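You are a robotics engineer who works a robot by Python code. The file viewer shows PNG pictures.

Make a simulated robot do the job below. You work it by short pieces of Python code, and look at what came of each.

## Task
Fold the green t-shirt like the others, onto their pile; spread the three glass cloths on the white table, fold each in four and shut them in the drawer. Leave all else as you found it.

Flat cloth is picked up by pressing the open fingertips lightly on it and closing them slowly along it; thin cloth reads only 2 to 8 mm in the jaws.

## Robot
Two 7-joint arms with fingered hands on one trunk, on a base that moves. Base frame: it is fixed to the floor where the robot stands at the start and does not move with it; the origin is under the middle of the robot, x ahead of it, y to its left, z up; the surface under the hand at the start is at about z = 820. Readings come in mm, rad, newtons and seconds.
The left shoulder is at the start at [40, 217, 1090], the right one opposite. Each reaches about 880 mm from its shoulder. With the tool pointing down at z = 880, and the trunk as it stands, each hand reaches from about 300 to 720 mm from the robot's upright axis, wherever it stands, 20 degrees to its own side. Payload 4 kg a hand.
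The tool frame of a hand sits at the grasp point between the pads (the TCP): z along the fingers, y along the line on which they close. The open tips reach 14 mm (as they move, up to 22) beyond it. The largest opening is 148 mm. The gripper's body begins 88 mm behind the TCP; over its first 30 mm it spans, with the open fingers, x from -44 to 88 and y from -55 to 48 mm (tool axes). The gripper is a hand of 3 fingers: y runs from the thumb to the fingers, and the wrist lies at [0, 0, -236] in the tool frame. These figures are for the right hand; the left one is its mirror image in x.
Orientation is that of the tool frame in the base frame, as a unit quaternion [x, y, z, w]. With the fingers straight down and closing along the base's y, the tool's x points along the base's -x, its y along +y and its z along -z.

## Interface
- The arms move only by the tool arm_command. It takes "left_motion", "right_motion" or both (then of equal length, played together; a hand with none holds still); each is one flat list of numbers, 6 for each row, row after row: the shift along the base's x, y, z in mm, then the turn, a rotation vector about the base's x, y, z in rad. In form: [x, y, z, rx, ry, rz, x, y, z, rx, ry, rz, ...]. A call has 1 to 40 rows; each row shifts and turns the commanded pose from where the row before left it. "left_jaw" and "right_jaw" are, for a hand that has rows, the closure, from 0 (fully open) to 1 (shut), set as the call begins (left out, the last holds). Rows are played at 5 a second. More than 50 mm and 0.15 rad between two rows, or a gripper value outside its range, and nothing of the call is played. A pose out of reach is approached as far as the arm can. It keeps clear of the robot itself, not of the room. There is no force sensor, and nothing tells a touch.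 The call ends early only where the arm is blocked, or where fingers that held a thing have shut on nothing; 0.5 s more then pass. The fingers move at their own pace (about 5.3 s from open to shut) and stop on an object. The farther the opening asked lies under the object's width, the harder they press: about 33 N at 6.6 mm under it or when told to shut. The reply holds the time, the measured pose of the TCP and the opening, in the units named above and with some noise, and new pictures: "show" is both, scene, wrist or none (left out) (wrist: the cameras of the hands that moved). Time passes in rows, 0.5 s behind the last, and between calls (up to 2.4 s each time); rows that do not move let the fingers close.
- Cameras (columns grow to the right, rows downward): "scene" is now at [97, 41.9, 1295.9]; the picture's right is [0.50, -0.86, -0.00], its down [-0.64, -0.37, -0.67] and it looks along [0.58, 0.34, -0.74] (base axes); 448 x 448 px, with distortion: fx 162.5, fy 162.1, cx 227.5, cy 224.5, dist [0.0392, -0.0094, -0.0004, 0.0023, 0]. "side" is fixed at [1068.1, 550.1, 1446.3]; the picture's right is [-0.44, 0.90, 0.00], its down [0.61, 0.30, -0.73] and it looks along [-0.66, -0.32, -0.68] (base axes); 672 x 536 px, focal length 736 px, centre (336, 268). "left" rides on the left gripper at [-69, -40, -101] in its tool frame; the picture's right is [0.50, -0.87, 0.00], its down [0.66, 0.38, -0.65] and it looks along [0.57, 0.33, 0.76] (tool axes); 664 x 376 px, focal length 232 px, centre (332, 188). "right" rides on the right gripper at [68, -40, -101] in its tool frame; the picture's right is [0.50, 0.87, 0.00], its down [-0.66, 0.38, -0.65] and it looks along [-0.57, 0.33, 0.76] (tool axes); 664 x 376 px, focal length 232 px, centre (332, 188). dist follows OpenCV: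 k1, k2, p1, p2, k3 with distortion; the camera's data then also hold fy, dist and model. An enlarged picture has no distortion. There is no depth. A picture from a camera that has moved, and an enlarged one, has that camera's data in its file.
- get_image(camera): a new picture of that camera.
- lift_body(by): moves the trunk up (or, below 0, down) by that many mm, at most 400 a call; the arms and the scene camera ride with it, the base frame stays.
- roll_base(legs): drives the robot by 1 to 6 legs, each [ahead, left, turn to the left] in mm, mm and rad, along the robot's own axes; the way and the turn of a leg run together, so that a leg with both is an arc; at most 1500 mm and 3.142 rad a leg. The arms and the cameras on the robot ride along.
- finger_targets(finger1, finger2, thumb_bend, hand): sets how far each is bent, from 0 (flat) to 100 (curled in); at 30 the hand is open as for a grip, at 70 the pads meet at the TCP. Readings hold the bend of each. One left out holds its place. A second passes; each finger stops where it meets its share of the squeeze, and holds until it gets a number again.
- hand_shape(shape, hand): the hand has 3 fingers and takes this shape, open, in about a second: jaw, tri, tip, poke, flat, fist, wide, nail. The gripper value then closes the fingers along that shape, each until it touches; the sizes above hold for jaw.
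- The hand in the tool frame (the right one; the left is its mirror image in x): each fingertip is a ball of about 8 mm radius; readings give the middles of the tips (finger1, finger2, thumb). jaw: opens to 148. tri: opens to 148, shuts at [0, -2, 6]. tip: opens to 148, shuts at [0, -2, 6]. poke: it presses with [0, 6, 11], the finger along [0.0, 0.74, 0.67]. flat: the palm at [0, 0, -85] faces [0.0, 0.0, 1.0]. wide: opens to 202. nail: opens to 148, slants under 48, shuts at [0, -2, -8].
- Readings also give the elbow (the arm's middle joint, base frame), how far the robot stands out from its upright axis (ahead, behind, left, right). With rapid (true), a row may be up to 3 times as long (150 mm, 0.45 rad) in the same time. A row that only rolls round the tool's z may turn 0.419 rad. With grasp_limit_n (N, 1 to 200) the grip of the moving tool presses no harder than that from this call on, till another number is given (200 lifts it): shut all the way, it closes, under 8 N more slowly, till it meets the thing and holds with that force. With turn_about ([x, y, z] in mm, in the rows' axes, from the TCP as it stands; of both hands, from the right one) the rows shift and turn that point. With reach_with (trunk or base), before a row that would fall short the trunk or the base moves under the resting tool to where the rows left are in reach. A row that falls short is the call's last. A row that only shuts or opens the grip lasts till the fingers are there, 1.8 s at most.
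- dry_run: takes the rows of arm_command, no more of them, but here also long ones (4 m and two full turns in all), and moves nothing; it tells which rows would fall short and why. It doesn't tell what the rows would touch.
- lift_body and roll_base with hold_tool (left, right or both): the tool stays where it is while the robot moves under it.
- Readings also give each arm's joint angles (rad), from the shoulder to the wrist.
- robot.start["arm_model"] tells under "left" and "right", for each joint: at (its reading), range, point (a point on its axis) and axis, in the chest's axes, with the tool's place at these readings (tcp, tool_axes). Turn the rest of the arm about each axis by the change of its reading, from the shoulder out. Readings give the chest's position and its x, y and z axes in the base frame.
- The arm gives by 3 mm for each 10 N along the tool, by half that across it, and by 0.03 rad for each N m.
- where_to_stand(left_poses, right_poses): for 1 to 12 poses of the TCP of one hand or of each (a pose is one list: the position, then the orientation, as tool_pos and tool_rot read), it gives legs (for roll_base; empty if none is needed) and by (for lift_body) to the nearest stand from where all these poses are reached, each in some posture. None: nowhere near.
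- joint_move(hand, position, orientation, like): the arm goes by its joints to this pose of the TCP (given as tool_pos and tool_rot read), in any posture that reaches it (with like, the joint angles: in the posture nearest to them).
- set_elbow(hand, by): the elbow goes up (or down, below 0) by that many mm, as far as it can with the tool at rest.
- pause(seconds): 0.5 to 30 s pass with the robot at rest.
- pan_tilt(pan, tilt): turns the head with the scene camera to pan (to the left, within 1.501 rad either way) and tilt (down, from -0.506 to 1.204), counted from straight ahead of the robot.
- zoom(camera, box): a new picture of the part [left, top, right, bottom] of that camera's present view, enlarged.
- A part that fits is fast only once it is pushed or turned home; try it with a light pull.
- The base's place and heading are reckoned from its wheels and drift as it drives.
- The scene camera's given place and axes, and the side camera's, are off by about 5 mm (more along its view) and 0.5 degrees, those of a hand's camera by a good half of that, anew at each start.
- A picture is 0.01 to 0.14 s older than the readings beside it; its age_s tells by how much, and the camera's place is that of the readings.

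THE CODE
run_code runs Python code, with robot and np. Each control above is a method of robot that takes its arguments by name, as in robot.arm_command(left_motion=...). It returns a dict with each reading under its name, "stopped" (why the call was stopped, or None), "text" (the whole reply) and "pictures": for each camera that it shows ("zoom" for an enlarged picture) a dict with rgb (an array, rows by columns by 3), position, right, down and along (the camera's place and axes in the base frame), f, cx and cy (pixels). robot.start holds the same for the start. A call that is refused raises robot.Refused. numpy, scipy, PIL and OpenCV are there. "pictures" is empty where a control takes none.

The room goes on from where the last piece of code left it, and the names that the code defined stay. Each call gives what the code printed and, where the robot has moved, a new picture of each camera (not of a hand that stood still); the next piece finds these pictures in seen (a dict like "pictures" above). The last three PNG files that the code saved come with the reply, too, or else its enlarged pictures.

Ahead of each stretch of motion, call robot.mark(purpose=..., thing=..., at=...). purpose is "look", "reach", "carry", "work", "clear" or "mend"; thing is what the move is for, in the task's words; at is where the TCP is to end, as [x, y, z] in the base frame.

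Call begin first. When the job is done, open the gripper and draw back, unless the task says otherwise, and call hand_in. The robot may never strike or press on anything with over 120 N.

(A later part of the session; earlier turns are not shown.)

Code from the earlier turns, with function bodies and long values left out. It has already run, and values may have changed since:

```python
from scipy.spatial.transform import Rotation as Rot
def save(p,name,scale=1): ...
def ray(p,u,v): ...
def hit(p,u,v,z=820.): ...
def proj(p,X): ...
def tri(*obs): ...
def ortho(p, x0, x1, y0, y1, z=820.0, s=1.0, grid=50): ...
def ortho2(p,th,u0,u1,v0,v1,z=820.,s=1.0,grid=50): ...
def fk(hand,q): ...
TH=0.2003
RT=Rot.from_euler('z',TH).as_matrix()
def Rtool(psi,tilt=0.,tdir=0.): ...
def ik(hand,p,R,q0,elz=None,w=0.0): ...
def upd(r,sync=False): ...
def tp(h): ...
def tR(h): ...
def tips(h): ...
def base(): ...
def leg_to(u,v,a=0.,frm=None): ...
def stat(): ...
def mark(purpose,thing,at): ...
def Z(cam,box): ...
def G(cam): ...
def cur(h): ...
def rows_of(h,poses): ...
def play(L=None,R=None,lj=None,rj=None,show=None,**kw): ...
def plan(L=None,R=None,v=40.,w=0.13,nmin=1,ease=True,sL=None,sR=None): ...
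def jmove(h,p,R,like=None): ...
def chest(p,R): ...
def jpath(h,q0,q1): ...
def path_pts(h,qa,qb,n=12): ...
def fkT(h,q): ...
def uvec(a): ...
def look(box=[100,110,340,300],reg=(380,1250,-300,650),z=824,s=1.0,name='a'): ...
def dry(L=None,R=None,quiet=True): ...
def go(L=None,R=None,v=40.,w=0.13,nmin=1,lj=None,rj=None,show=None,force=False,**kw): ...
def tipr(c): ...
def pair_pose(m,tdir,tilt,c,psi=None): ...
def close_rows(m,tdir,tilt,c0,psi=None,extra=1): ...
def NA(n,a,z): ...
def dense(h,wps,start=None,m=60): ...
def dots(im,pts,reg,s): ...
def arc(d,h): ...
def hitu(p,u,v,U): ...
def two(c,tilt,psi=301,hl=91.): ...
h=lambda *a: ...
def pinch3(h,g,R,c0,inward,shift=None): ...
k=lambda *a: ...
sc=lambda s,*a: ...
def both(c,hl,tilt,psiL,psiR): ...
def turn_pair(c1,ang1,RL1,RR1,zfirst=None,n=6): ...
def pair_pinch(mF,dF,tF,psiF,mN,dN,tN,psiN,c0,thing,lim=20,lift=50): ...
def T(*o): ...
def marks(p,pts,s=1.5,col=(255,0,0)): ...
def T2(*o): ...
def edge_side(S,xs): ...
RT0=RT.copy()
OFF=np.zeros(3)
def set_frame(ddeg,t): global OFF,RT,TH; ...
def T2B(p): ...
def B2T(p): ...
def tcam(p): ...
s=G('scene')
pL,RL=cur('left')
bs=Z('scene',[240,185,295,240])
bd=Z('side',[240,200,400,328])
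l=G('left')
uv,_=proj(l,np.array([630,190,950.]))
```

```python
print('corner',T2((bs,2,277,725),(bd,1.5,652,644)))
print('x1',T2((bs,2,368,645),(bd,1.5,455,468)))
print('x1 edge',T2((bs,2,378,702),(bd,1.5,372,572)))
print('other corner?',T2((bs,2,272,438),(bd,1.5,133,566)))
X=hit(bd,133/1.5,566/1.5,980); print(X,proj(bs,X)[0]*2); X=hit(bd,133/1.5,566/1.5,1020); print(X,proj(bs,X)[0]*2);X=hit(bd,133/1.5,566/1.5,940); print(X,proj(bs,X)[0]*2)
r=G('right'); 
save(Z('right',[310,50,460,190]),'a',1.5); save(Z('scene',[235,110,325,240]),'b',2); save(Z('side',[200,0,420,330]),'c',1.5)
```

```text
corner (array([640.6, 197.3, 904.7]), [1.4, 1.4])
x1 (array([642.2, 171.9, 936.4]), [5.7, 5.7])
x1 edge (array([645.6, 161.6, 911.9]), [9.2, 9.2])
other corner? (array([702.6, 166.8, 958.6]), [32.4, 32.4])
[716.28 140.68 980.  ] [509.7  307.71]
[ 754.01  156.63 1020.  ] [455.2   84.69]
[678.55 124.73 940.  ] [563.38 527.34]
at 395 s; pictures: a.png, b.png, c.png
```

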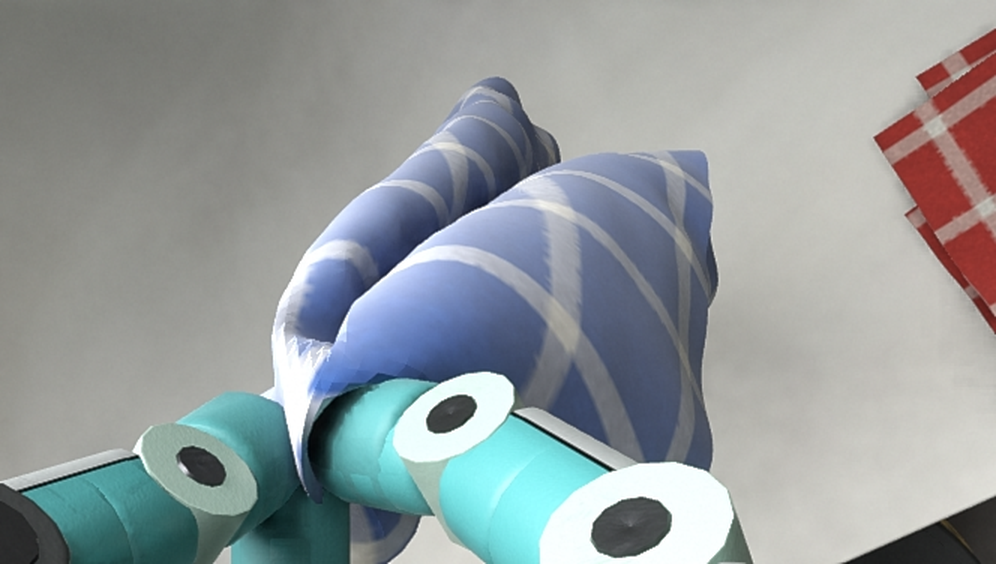

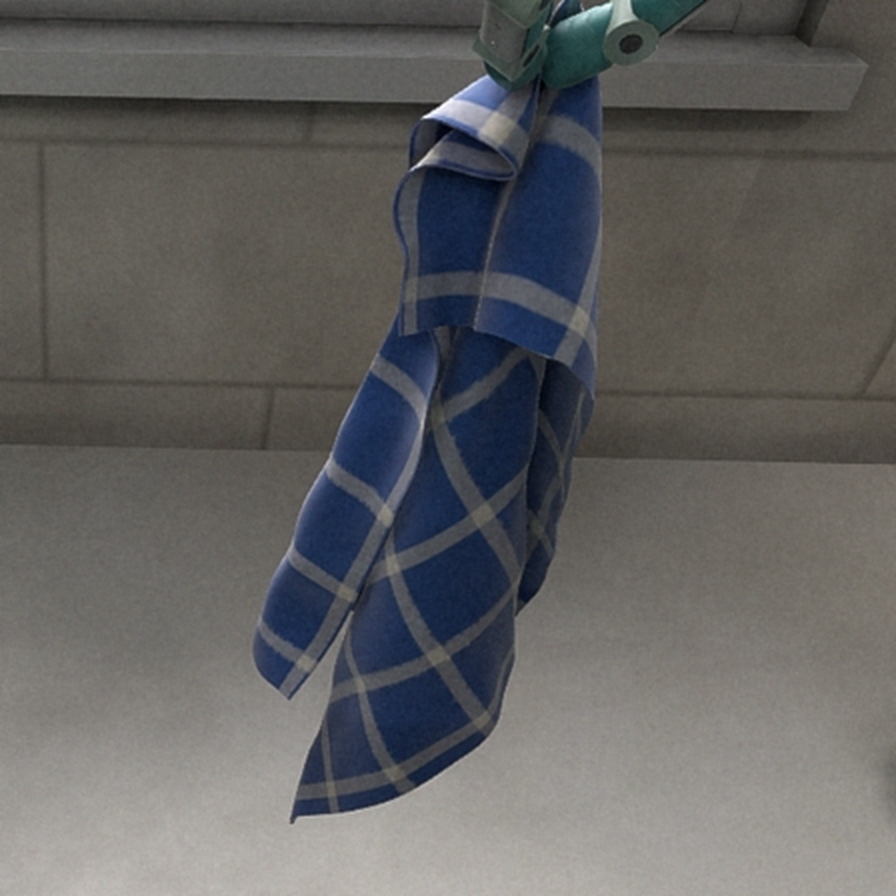

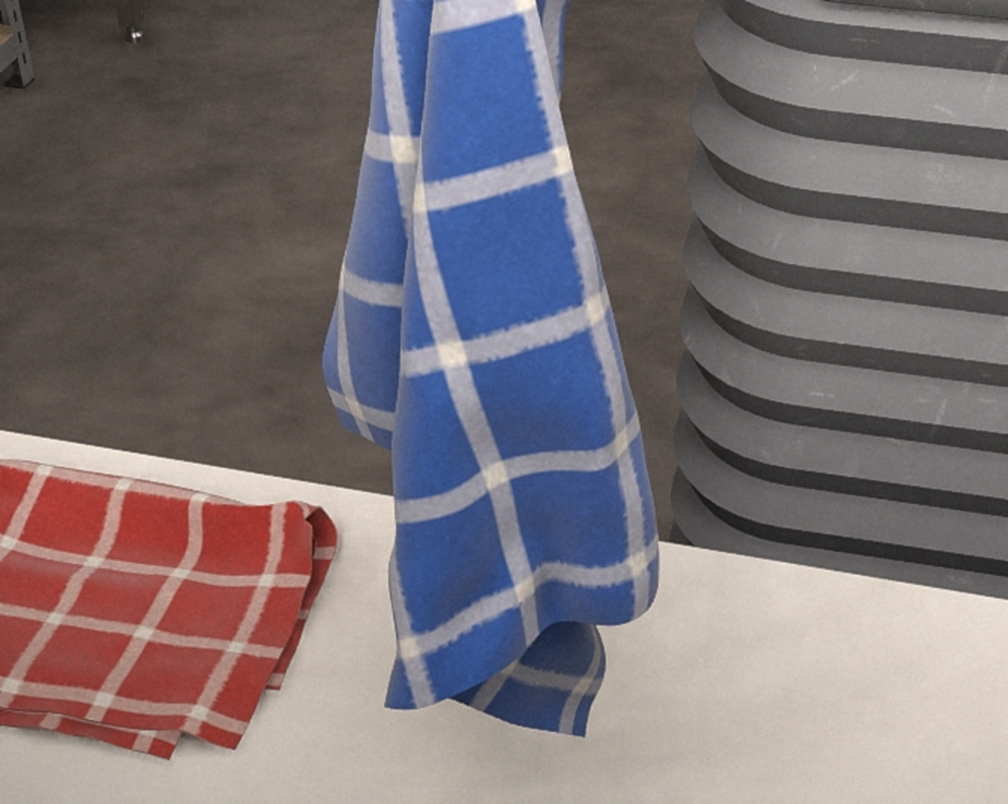

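```python
RC=Rtool(300,70,-90); zt=RC[:,2]
pin=np.array([642,180,926.]); gC=pin-6*zt
mark('reach','blue glass cloth (corner)',gC)
Lw=[([640,480,1000],Rtool(280,45,-90)),(gC-zt*110,Rtool(298,68,-90)),(gC-zt*65,RC)]
go(L=Lw,v=40,lj=0.66); stat()
bl=G('left'); save(marks(bl,[pin,[640.6,197.3,904.7]]),'a'); 
bs=Z('scene',[225,185,295,250]); save(marks(bs,[pin],2),'b'); bd=Z('side',[260,170,520,380]); save(marks(bd,[pin]),'c')
```

```text
t 398.1 stopped None base [106.32 302.35   0.02] chest 1220.6
left tcp [641.96 245.31 950.7 ] cmd [642.   246.72 950.28] open 50.5 bend [56.0, 57.0, 56.0] q [0.771, 0.276, -0.709, 1.391, 2.068, -1.337, -0.168]
right tcp [ 631.99  174.38 1319.7 ] cmd [ 632.1   176.18 1319.7 ] open 0.0 bend [67.0, 70.0, 70.0] q [2.47, 0.543, -1.873, 1.684, -1.752, 1.679, 0.26]
at 398 s; pictures: scene, left, side, a.png, b.png, c.png
```

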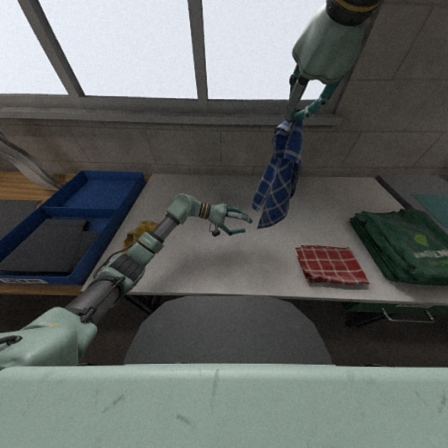

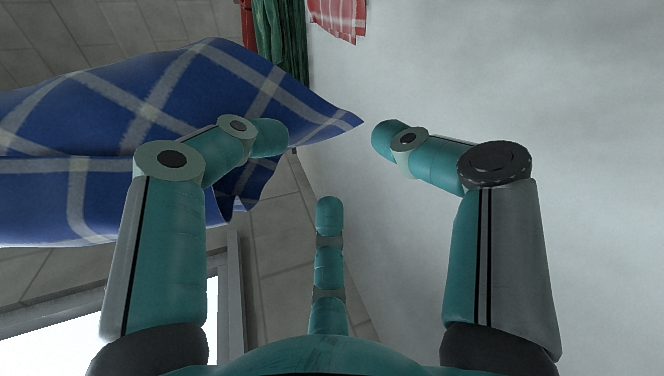

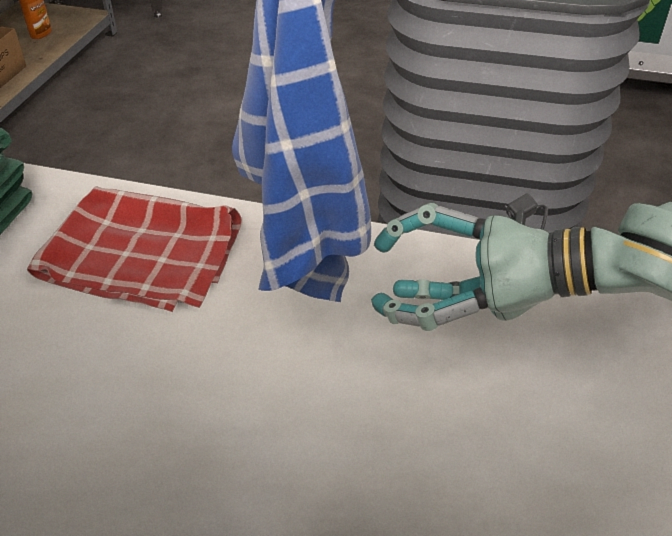

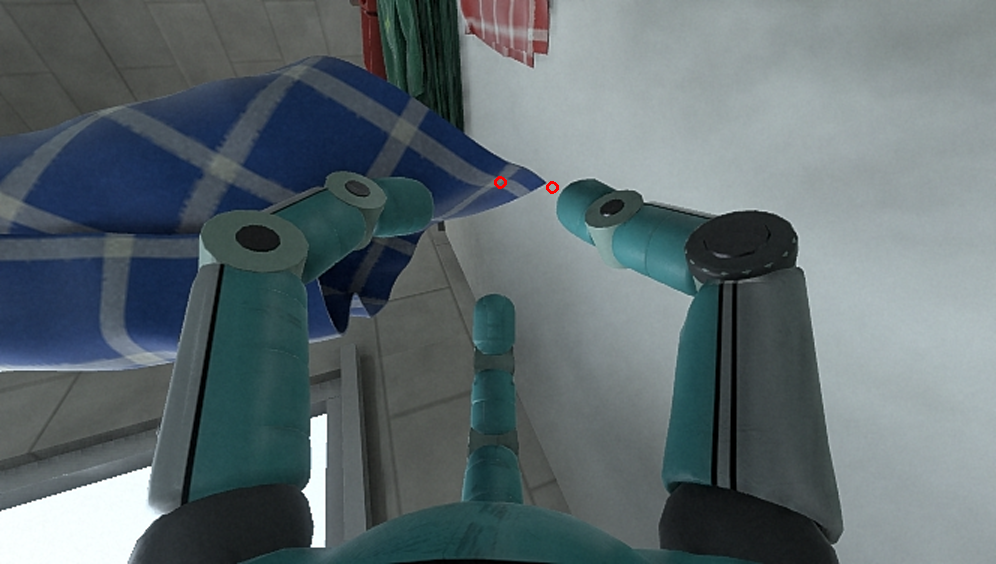

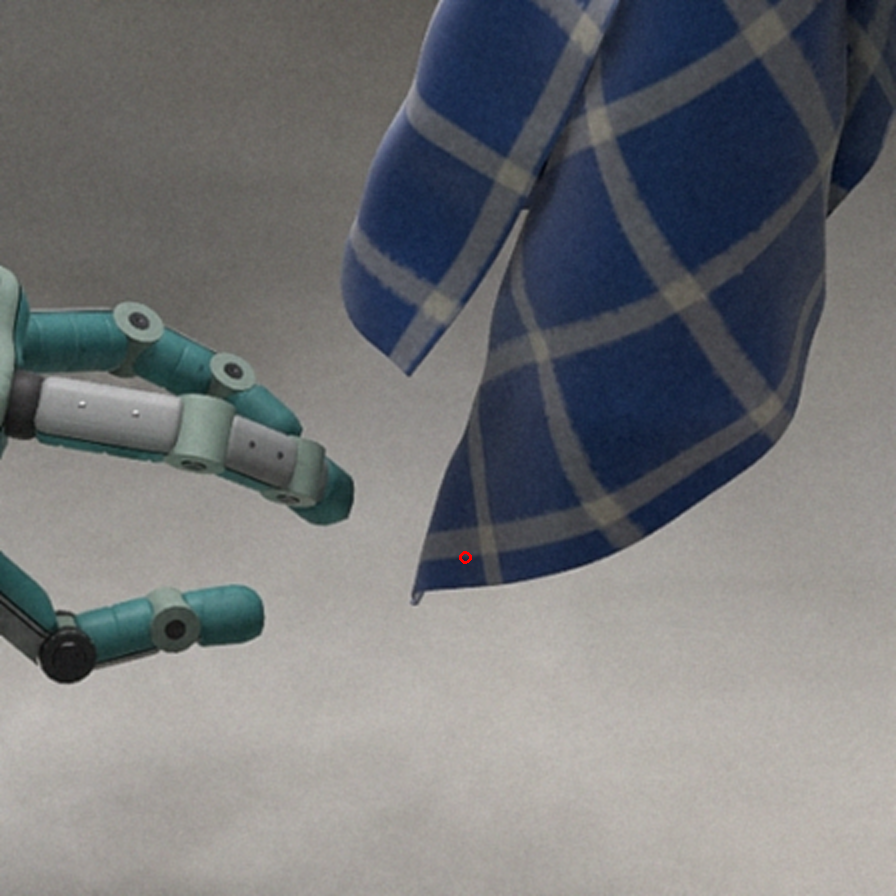

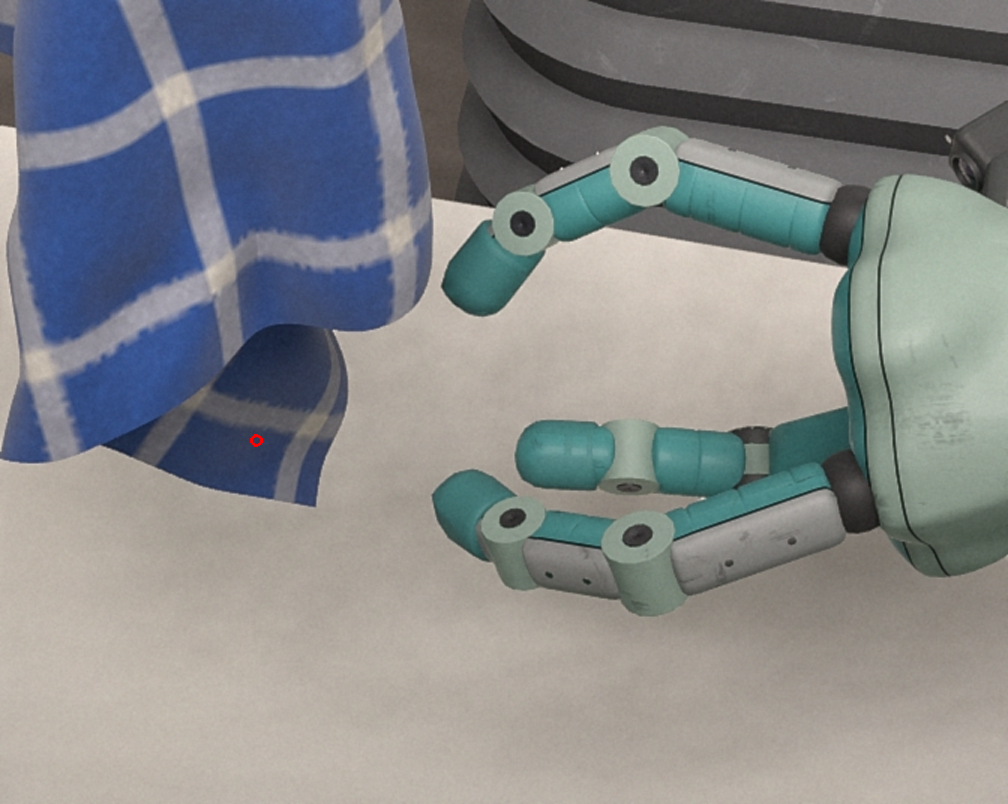

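```python
bl2=Z('left',[270,85,390,165]); save(bl2,'a',1.5)
print('corner',T2((bs,2,413,604),(bd,1.5,316,506),(bl,1.5,545,183)), T2((bs,2,413,604),(bl,1.5,545,183)))
print('x0',T2((bd,1.5,312,428),(bl,1.5,510,187)))
print('x1',T2((bs,2,483,538),(bd,1.5,197,402)))
print('x1b',T2((bs,2,483,538),(bl,1.5,510,187)))
print('x2',T2((bs,2,608,508),(bl,1.5,405,128)))
print(tips('left'))
for t in tips('left'): print(proj(bd,t)[0]*1.5, proj(bs,t)[0]*2)
```

```text
corner (array([640. , 194.4, 905.7]), [0.7, 2.2, 1.8]) (array([638.6, 194.3, 907.4]), [0.4, 0.4])
x0 (array([636.9, 194.3, 927.7]), [1.4, 1.4])
x1 (array([643.2, 170. , 936. ]), [6.0, 6.0])
x1b (array([652.1, 171.9, 919.2]), [3.1, 3.1])
x2 (array([622. , 146.9, 968.4]), [2.7, 2.7])
[[624.99 230.29 975.17]
 [673.96 239.14 949.47]
 [625.65 248.94 921.62]]
[463.9  291.84] [325.01 488.79]
[452.5  502.61] [278.1  428.78]
[524.03 457.26] [246.69 602.46]
at 398 s; pictures: a.png
```

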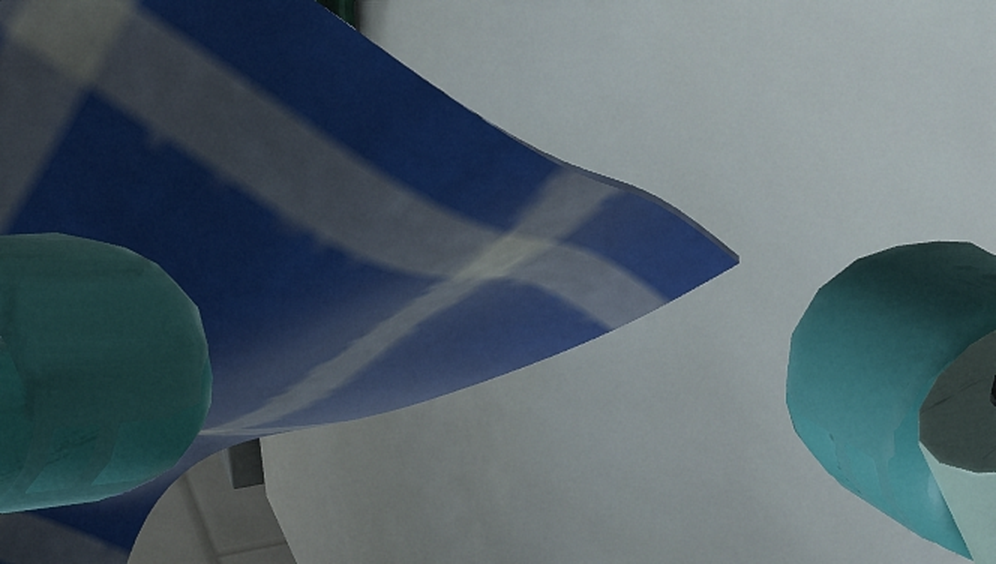

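```python
pin=np.array([636,180,925.]); gC=pin-6*zt
go(L=[gC],v=18); 
save(G('left'),'a',1.5)
mark('work','blue glass cloth (pinch corner)',gC)
play([(gC,RC)]*9,None,lj=1,grasp_limit_n=18); stat()
save(G('left'),'b',1.5); save(Z('side',[240,170,500,380]),'c',1.3)
```

```text
t 404.6 stopped None base [106.32 302.35   0.02] chest 1220.6
left tcp [636.27 185.21 926.6 ] cmd [636.   185.64 927.05] open 0.0 bend [70.0, 68.0, 70.0] q [0.754, 0.152, -0.749, 1.312, 1.958, -1.262, -0.201]
right tcp [ 632.12  173.95 1319.5 ] cmd [ 632.1   176.18 1319.7 ] open 0.0 bend [67.0, 70.0, 70.0] q [2.468, 0.543, -1.873, 1.684, -1.752, 1.679, 0.26]
at 405 s; pictures: scene, left, side, a.png, b.png, c.png
```

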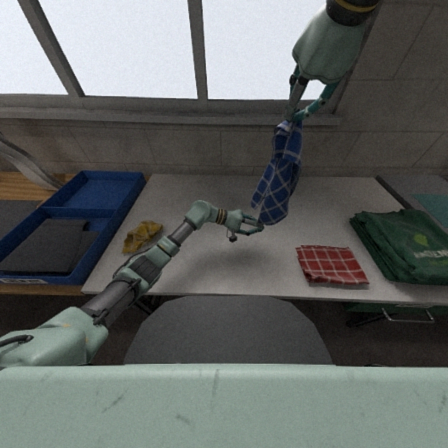

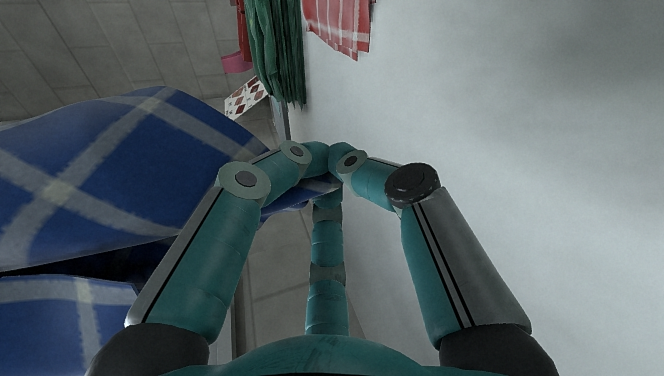

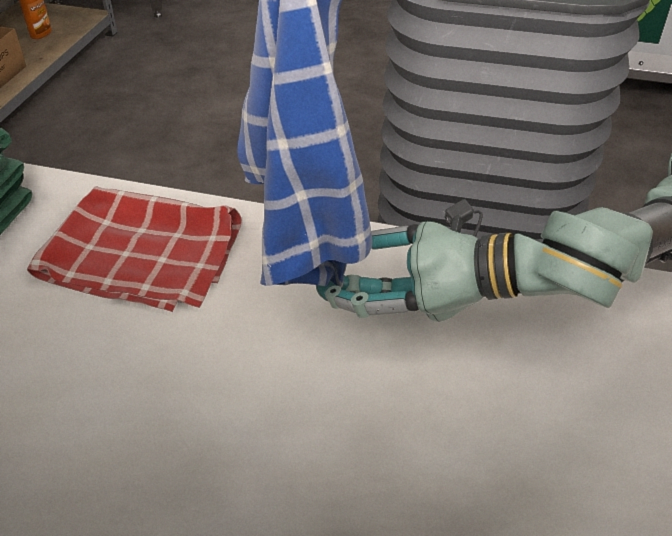

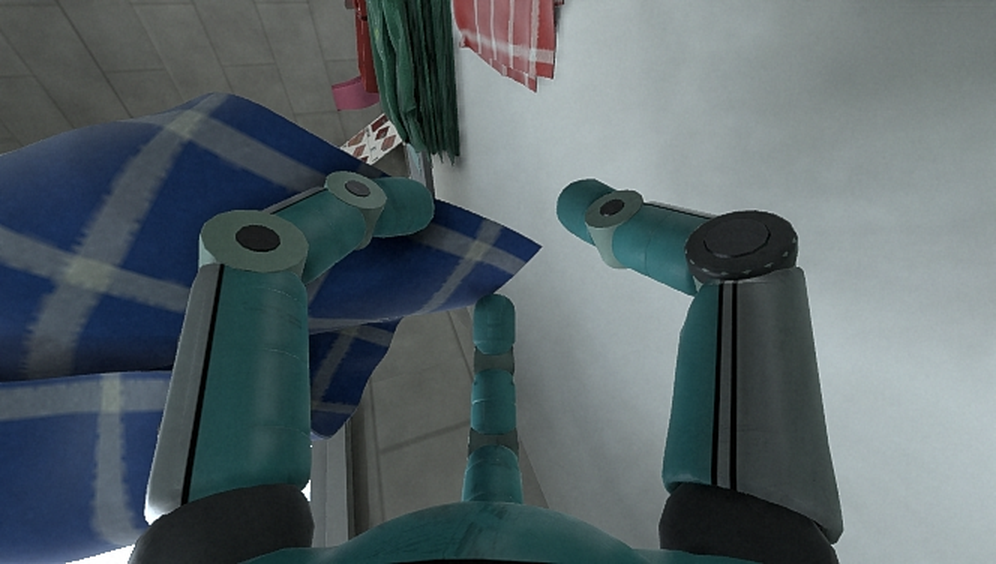

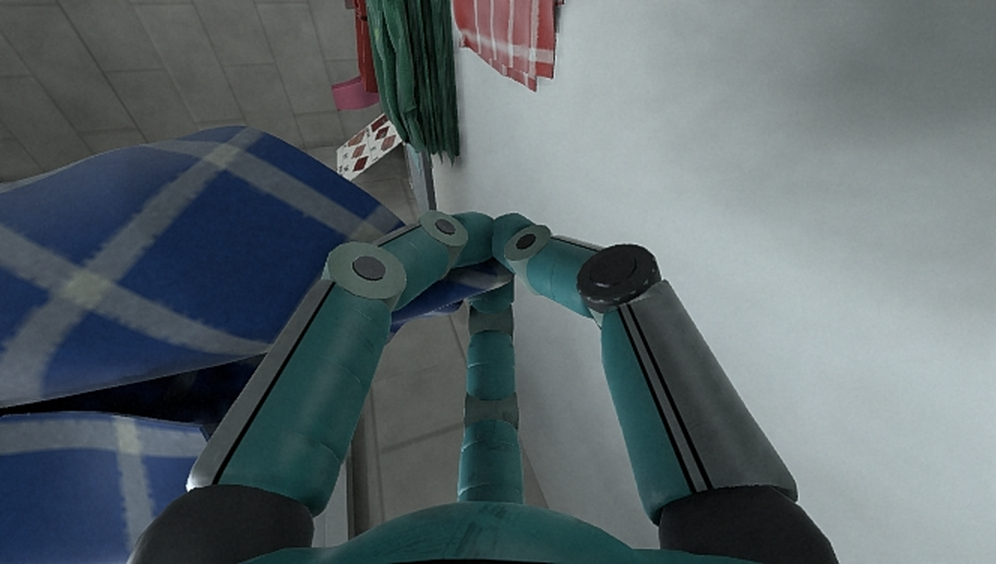

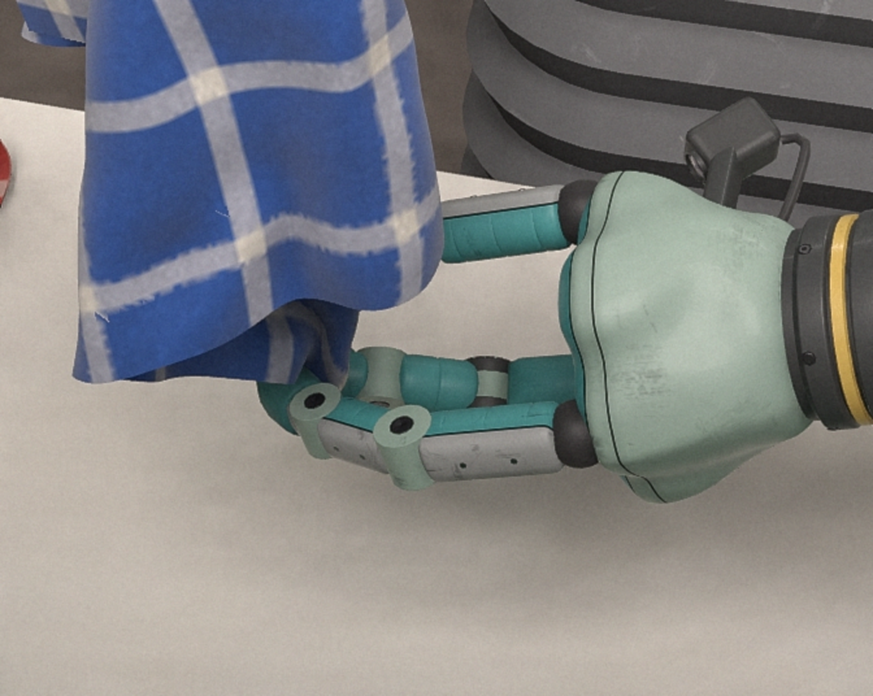

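```python
mark('work','blue glass cloth (unfold)',[640,420,1300])
go(L=[([636,270,965],Rtool(300,65,-90)),([636,400,1100],Rtool(295,50,-75)),([640,430,1290],Rtool(290,35,-40))],
   R=[([632,172,1305],Rtool(198,30,5)),([632,160,1270],Rtool(198,28,15)),([632,160,1200],Rtool(198,25,30))],v=32); stat()
save(G('left'),'a',1.5); save(Z('scene',[130,70,350,290]),'b',2)
```

```text
t 408.6 stopped None base [106.32 302.35   0.02] chest 1221.5
left tcp [ 640.56  429.87 1290.3 ] cmd [ 640.  430. 1290.] open 0.0 bend [70.0, 68.0, 70.0] q [1.826, 0.611, -1.042, 1.705, 2.299, -2.021, 0.586]
right tcp [ 631.6   158.41 1199.7 ] cmd [ 632.  160. 1200.] open 0.0 bend [67.0, 70.0, 70.0] q [2.215, 0.731, -1.834, 1.873, -1.751, 1.473, 0.408]
at 409 s; pictures: scene, right, left, side, a.png, b.png
```

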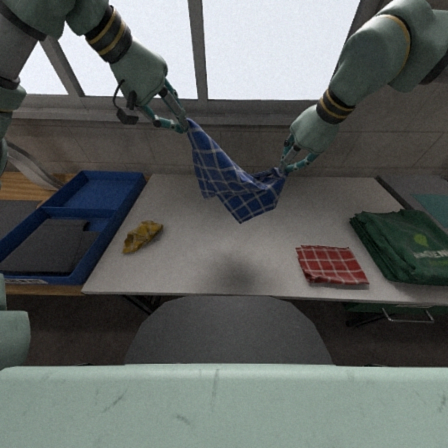

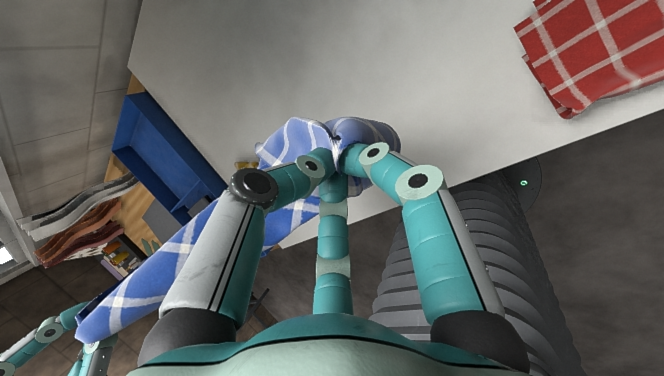

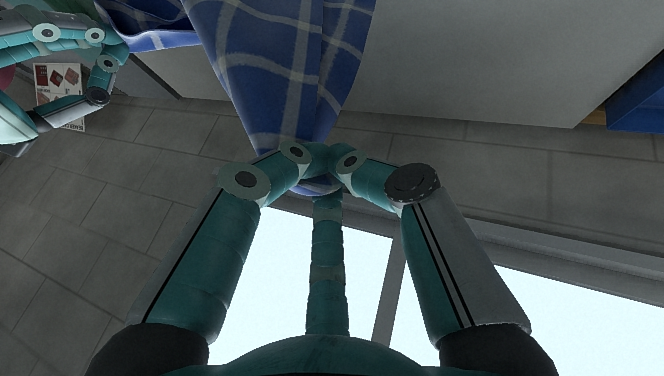

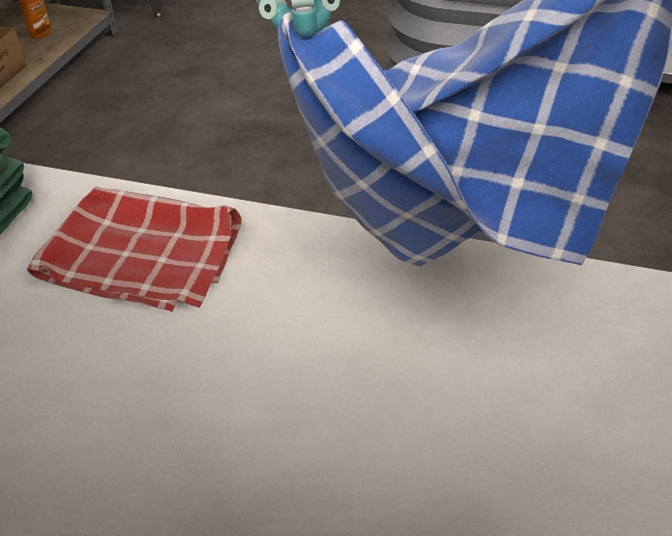

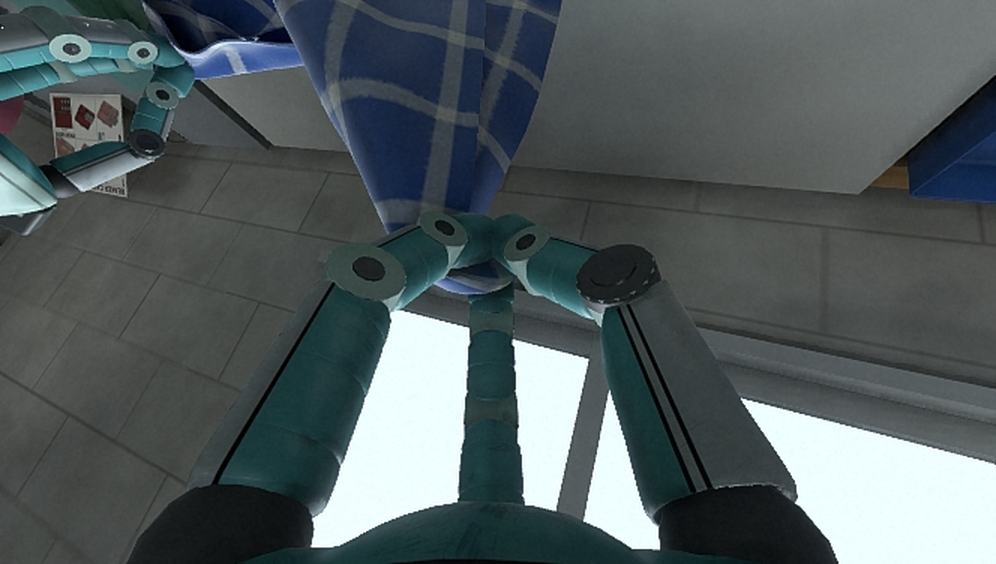

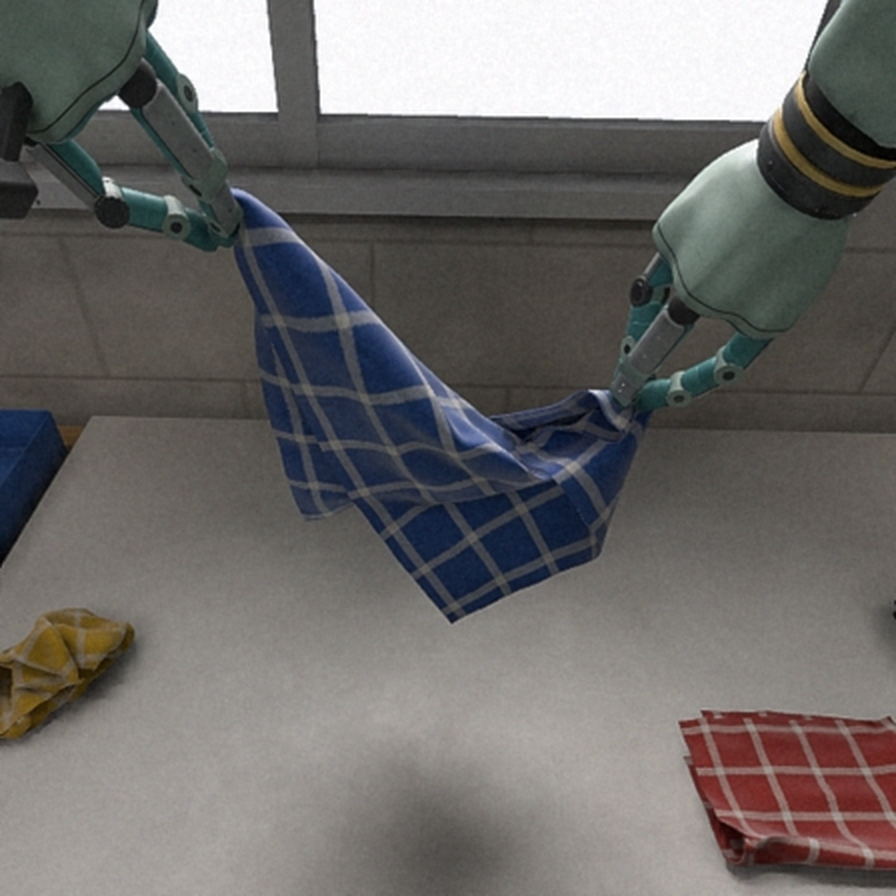

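```python
mark('work','blue glass cloth (unfold)',[640,410,1355])
go(L=[([640,410,1355],Rtool(290,35,-25))],R=[([632,250,1060],Rtool(215,40,75))],v=30)
mark('clear','blue glass cloth',[632,170,1040])
pR,RR=cur('right')
play(None,[(pR,RR)]*6,rj=0.66)
go(R=[([632,170,1030],Rtool(230,58,88))],v=25); 
upd(robot.pause(seconds=1.0)); stat()
save(G('right'),'a',1.5); save(Z('scene',[120,80,300,270]),'b',2); save(G('side'),'c',1.3)
```

```text
t 416.2 stopped None base [106.32 302.35   0.02] chest 1221.4
left tcp [ 640.4  408.7 1354.8] cmd [ 640.  410. 1355.] open 0.0 bend [70.0, 67.0, 70.0] q [2.035, 0.492, -1.147, 1.581, 2.34, -2.128, 0.651]
right tcp [ 632.38  168.93 1029.1 ] cmd [ 632.  170. 1030.] open 50.8 bend [57.0, 57.0, 56.0] q [1.356, 0.948, -1.456, 1.623, -1.089, 1.093, -0.812]
at 417 s; pictures: scene, right, left, side, a.png, b.png, c.png
```

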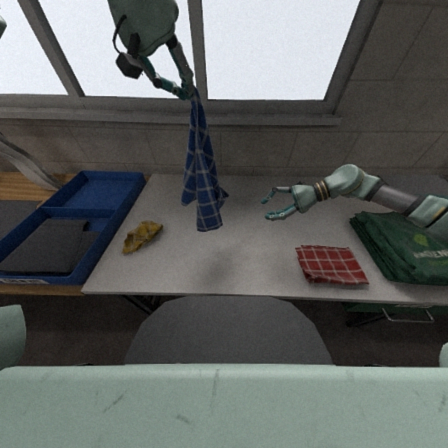

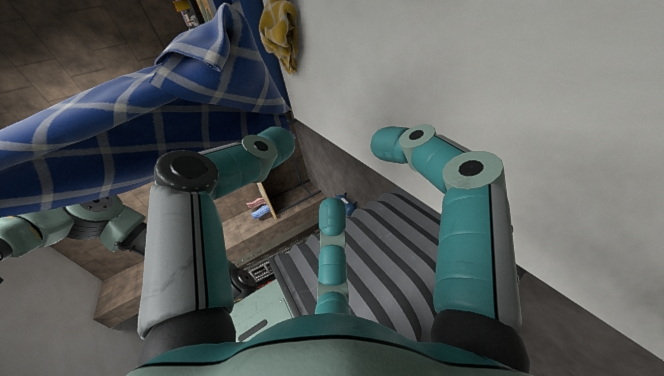

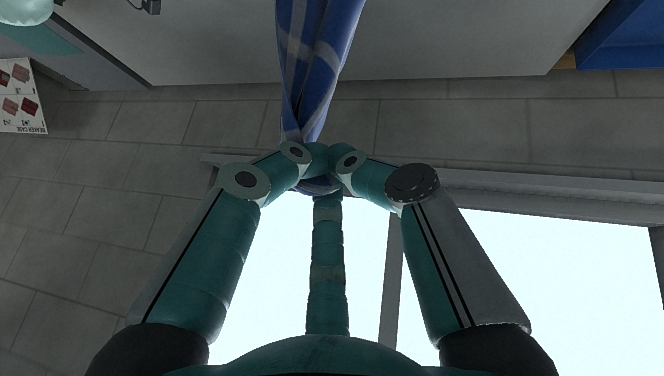

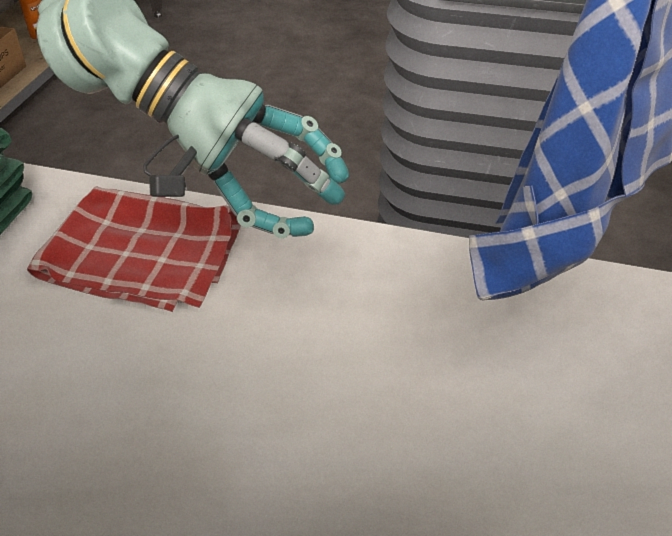

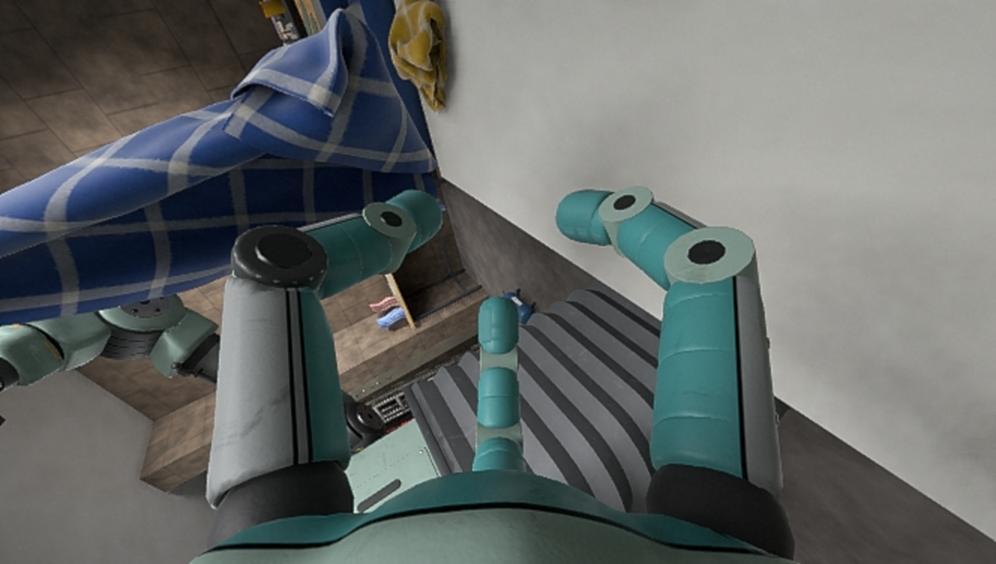

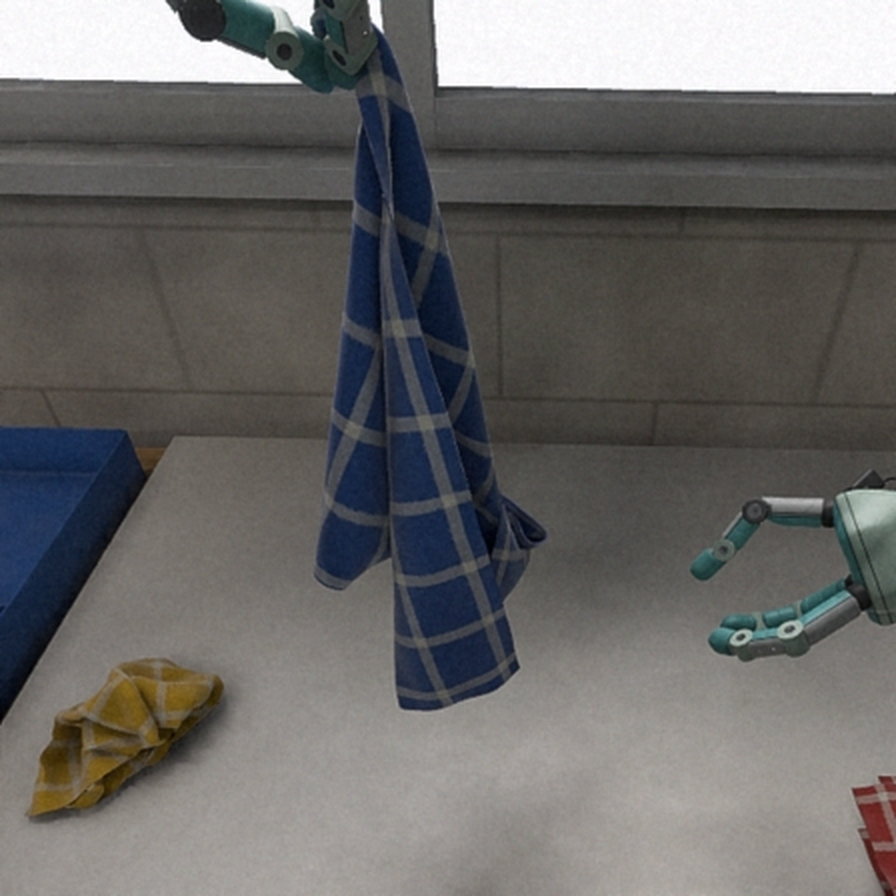

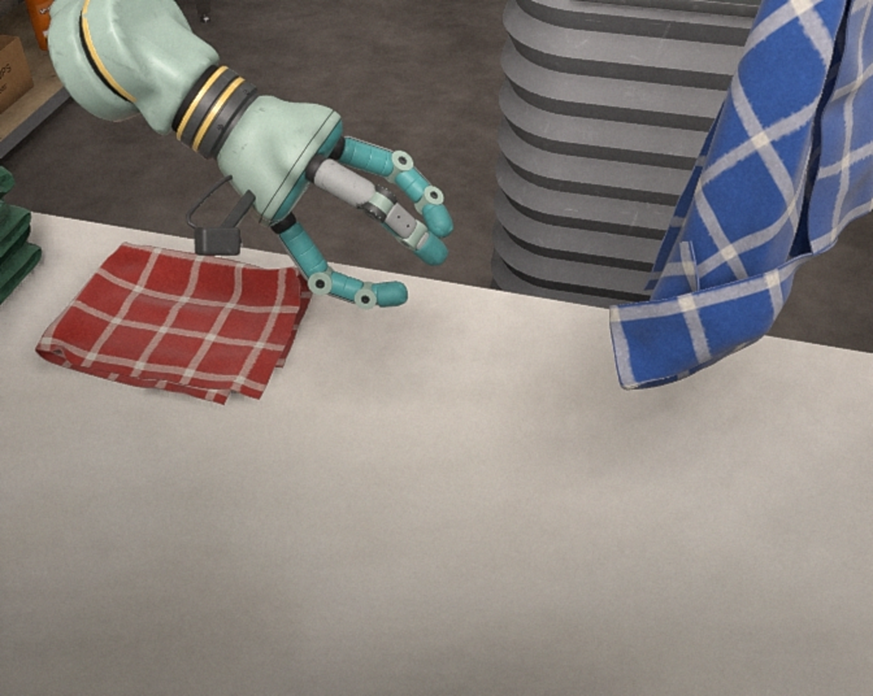

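```python
Lw=[([670,395,1355],Rtool(340,38,-22)),([700,385,1355],Rtool(390,40,-20))]
Rw=[([605,175,1010],Rtool(210,64,65)),([600,195,990],Rtool(195,70,45))]
a,b=plan(L=Lw,R=Rw,v=25,w=0.11); print(len(a),dry(a,b))
mark('reach','blue glass cloth (second corner)',Rw[-1][0])
play(a,b); upd(robot.pause(seconds=1.0)); stat()
save(G('right'),'a',1.5); save(Z('scene',[150,110,300,260]),'b',2); save(G('side'),'c',1.3)
```

```text
17 True
t 423.1 stopped None base [106.32 302.35   0.02] chest 1221.4
left tcp [ 700.56  383.73 1355.5 ] cmd [ 700.  385. 1355.] open 0.0 bend [70.0, 68.0, 70.0] q [2.15, 0.426, -1.44, 1.436, 2.143, -1.744, 2.112]
right tcp [600.55 193.43 989.8 ] cmd [600. 195. 990.] open 50.8 bend [57.0, 57.0, 56.0] q [0.607, 0.993, -0.944, 2.288, -2.866, 0.672, 1.0]
at 424 s; pictures: scene, right, left, side, a.png, b.png, c.png
```

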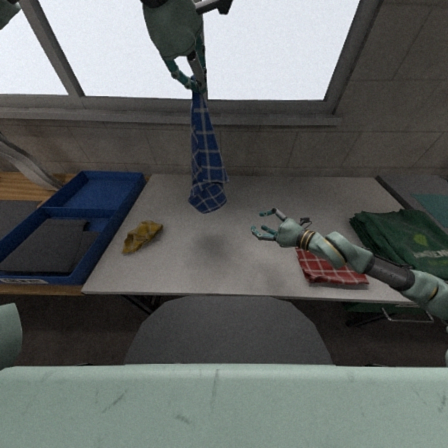

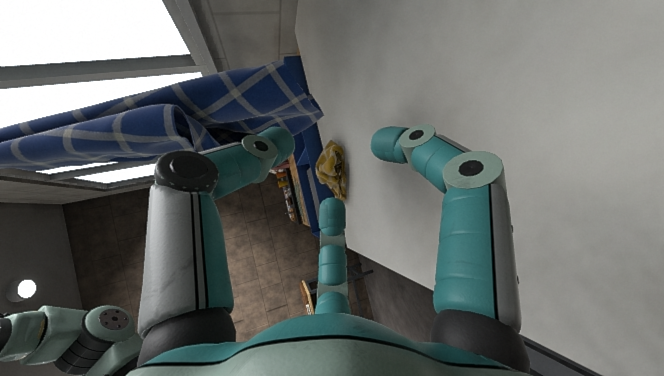

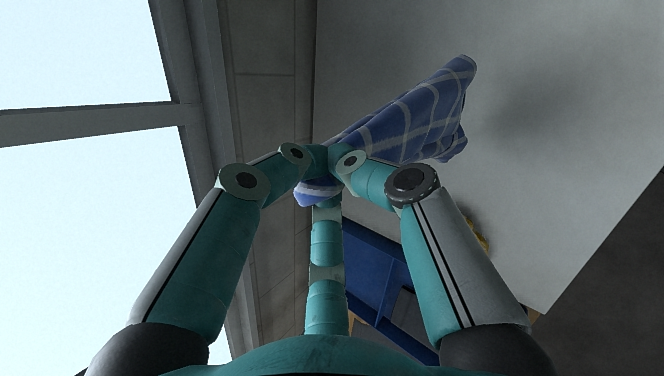

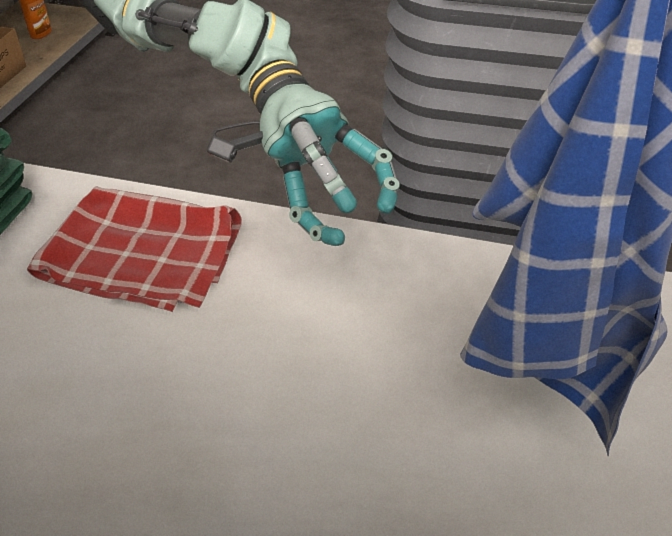

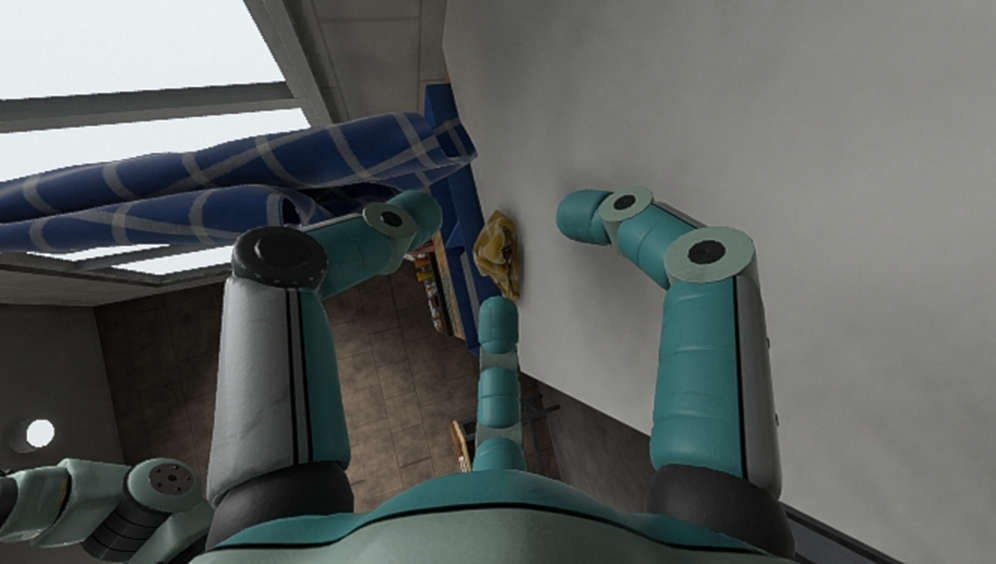

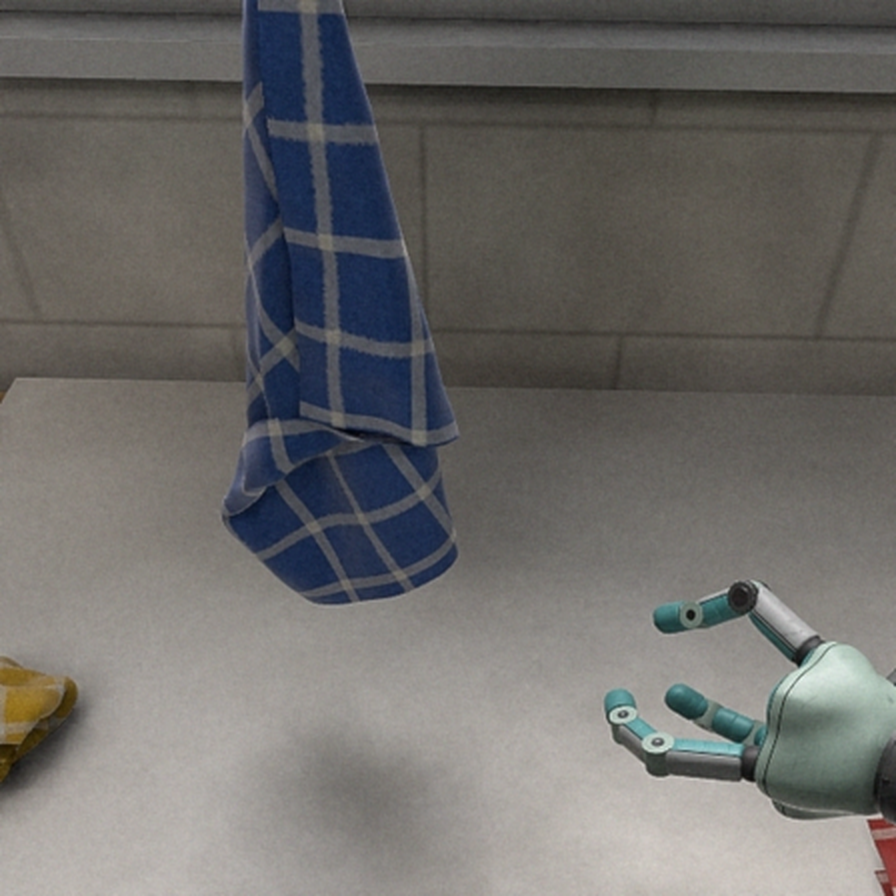

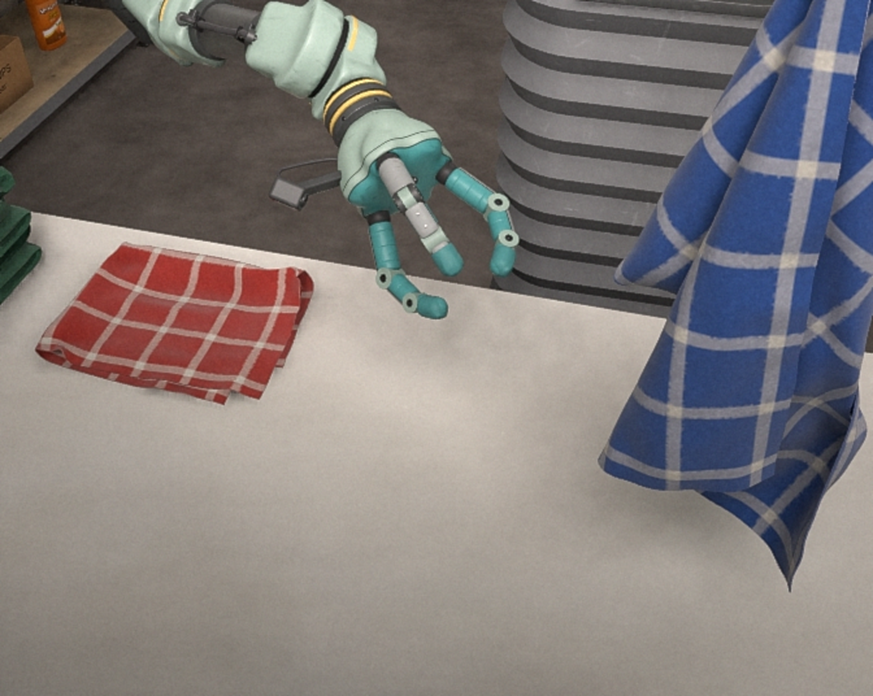

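```python
Lw=[([685,388,1355],Rtool(320,38,-15)),([665,395,1355],Rtool(245,36,-8)),([650,400,1355],Rtool(170,35,0))]
Rw=[([598,190,990],Rtool(210,70,60)),([595,190,990],Rtool(225,70,75)),([595,195,990],Rtool(240,70,90))]
a,b=plan(L=Lw,R=Rw,v=25,w=0.14); print(len(a),dry(a,b))
mark('mend','blue glass cloth (turn second corner to the right hand)',Lw[-1][0])
play(a,b); upd(robot.pause(seconds=1.0)); stat()
save(G('right'),'a',1.5); save(Z('scene',[140,110,290,260]),'b',2); save(G('side'),'c',1.3)
```

```text
29 True
t 433.7 stopped None base [106.32 302.35   0.02] chest 1221.3
left tcp [ 650.88  398.18 1354.9 ] cmd [ 650.  400. 1355.] open 0.0 bend [70.0, 68.0, 70.0] q [2.066, 0.346, -1.189, 1.529, 2.37, -2.424, -1.265]
right tcp [595.47 193.38 989.  ] cmd [595. 195. 990.] open 50.8 bend [57.0, 57.0, 56.0] q [0.967, 0.929, -1.148, 1.672, -1.056, 1.058, -1.1]
at 435 s; pictures: scene, right, left, side, a.png, b.png, c.png
```

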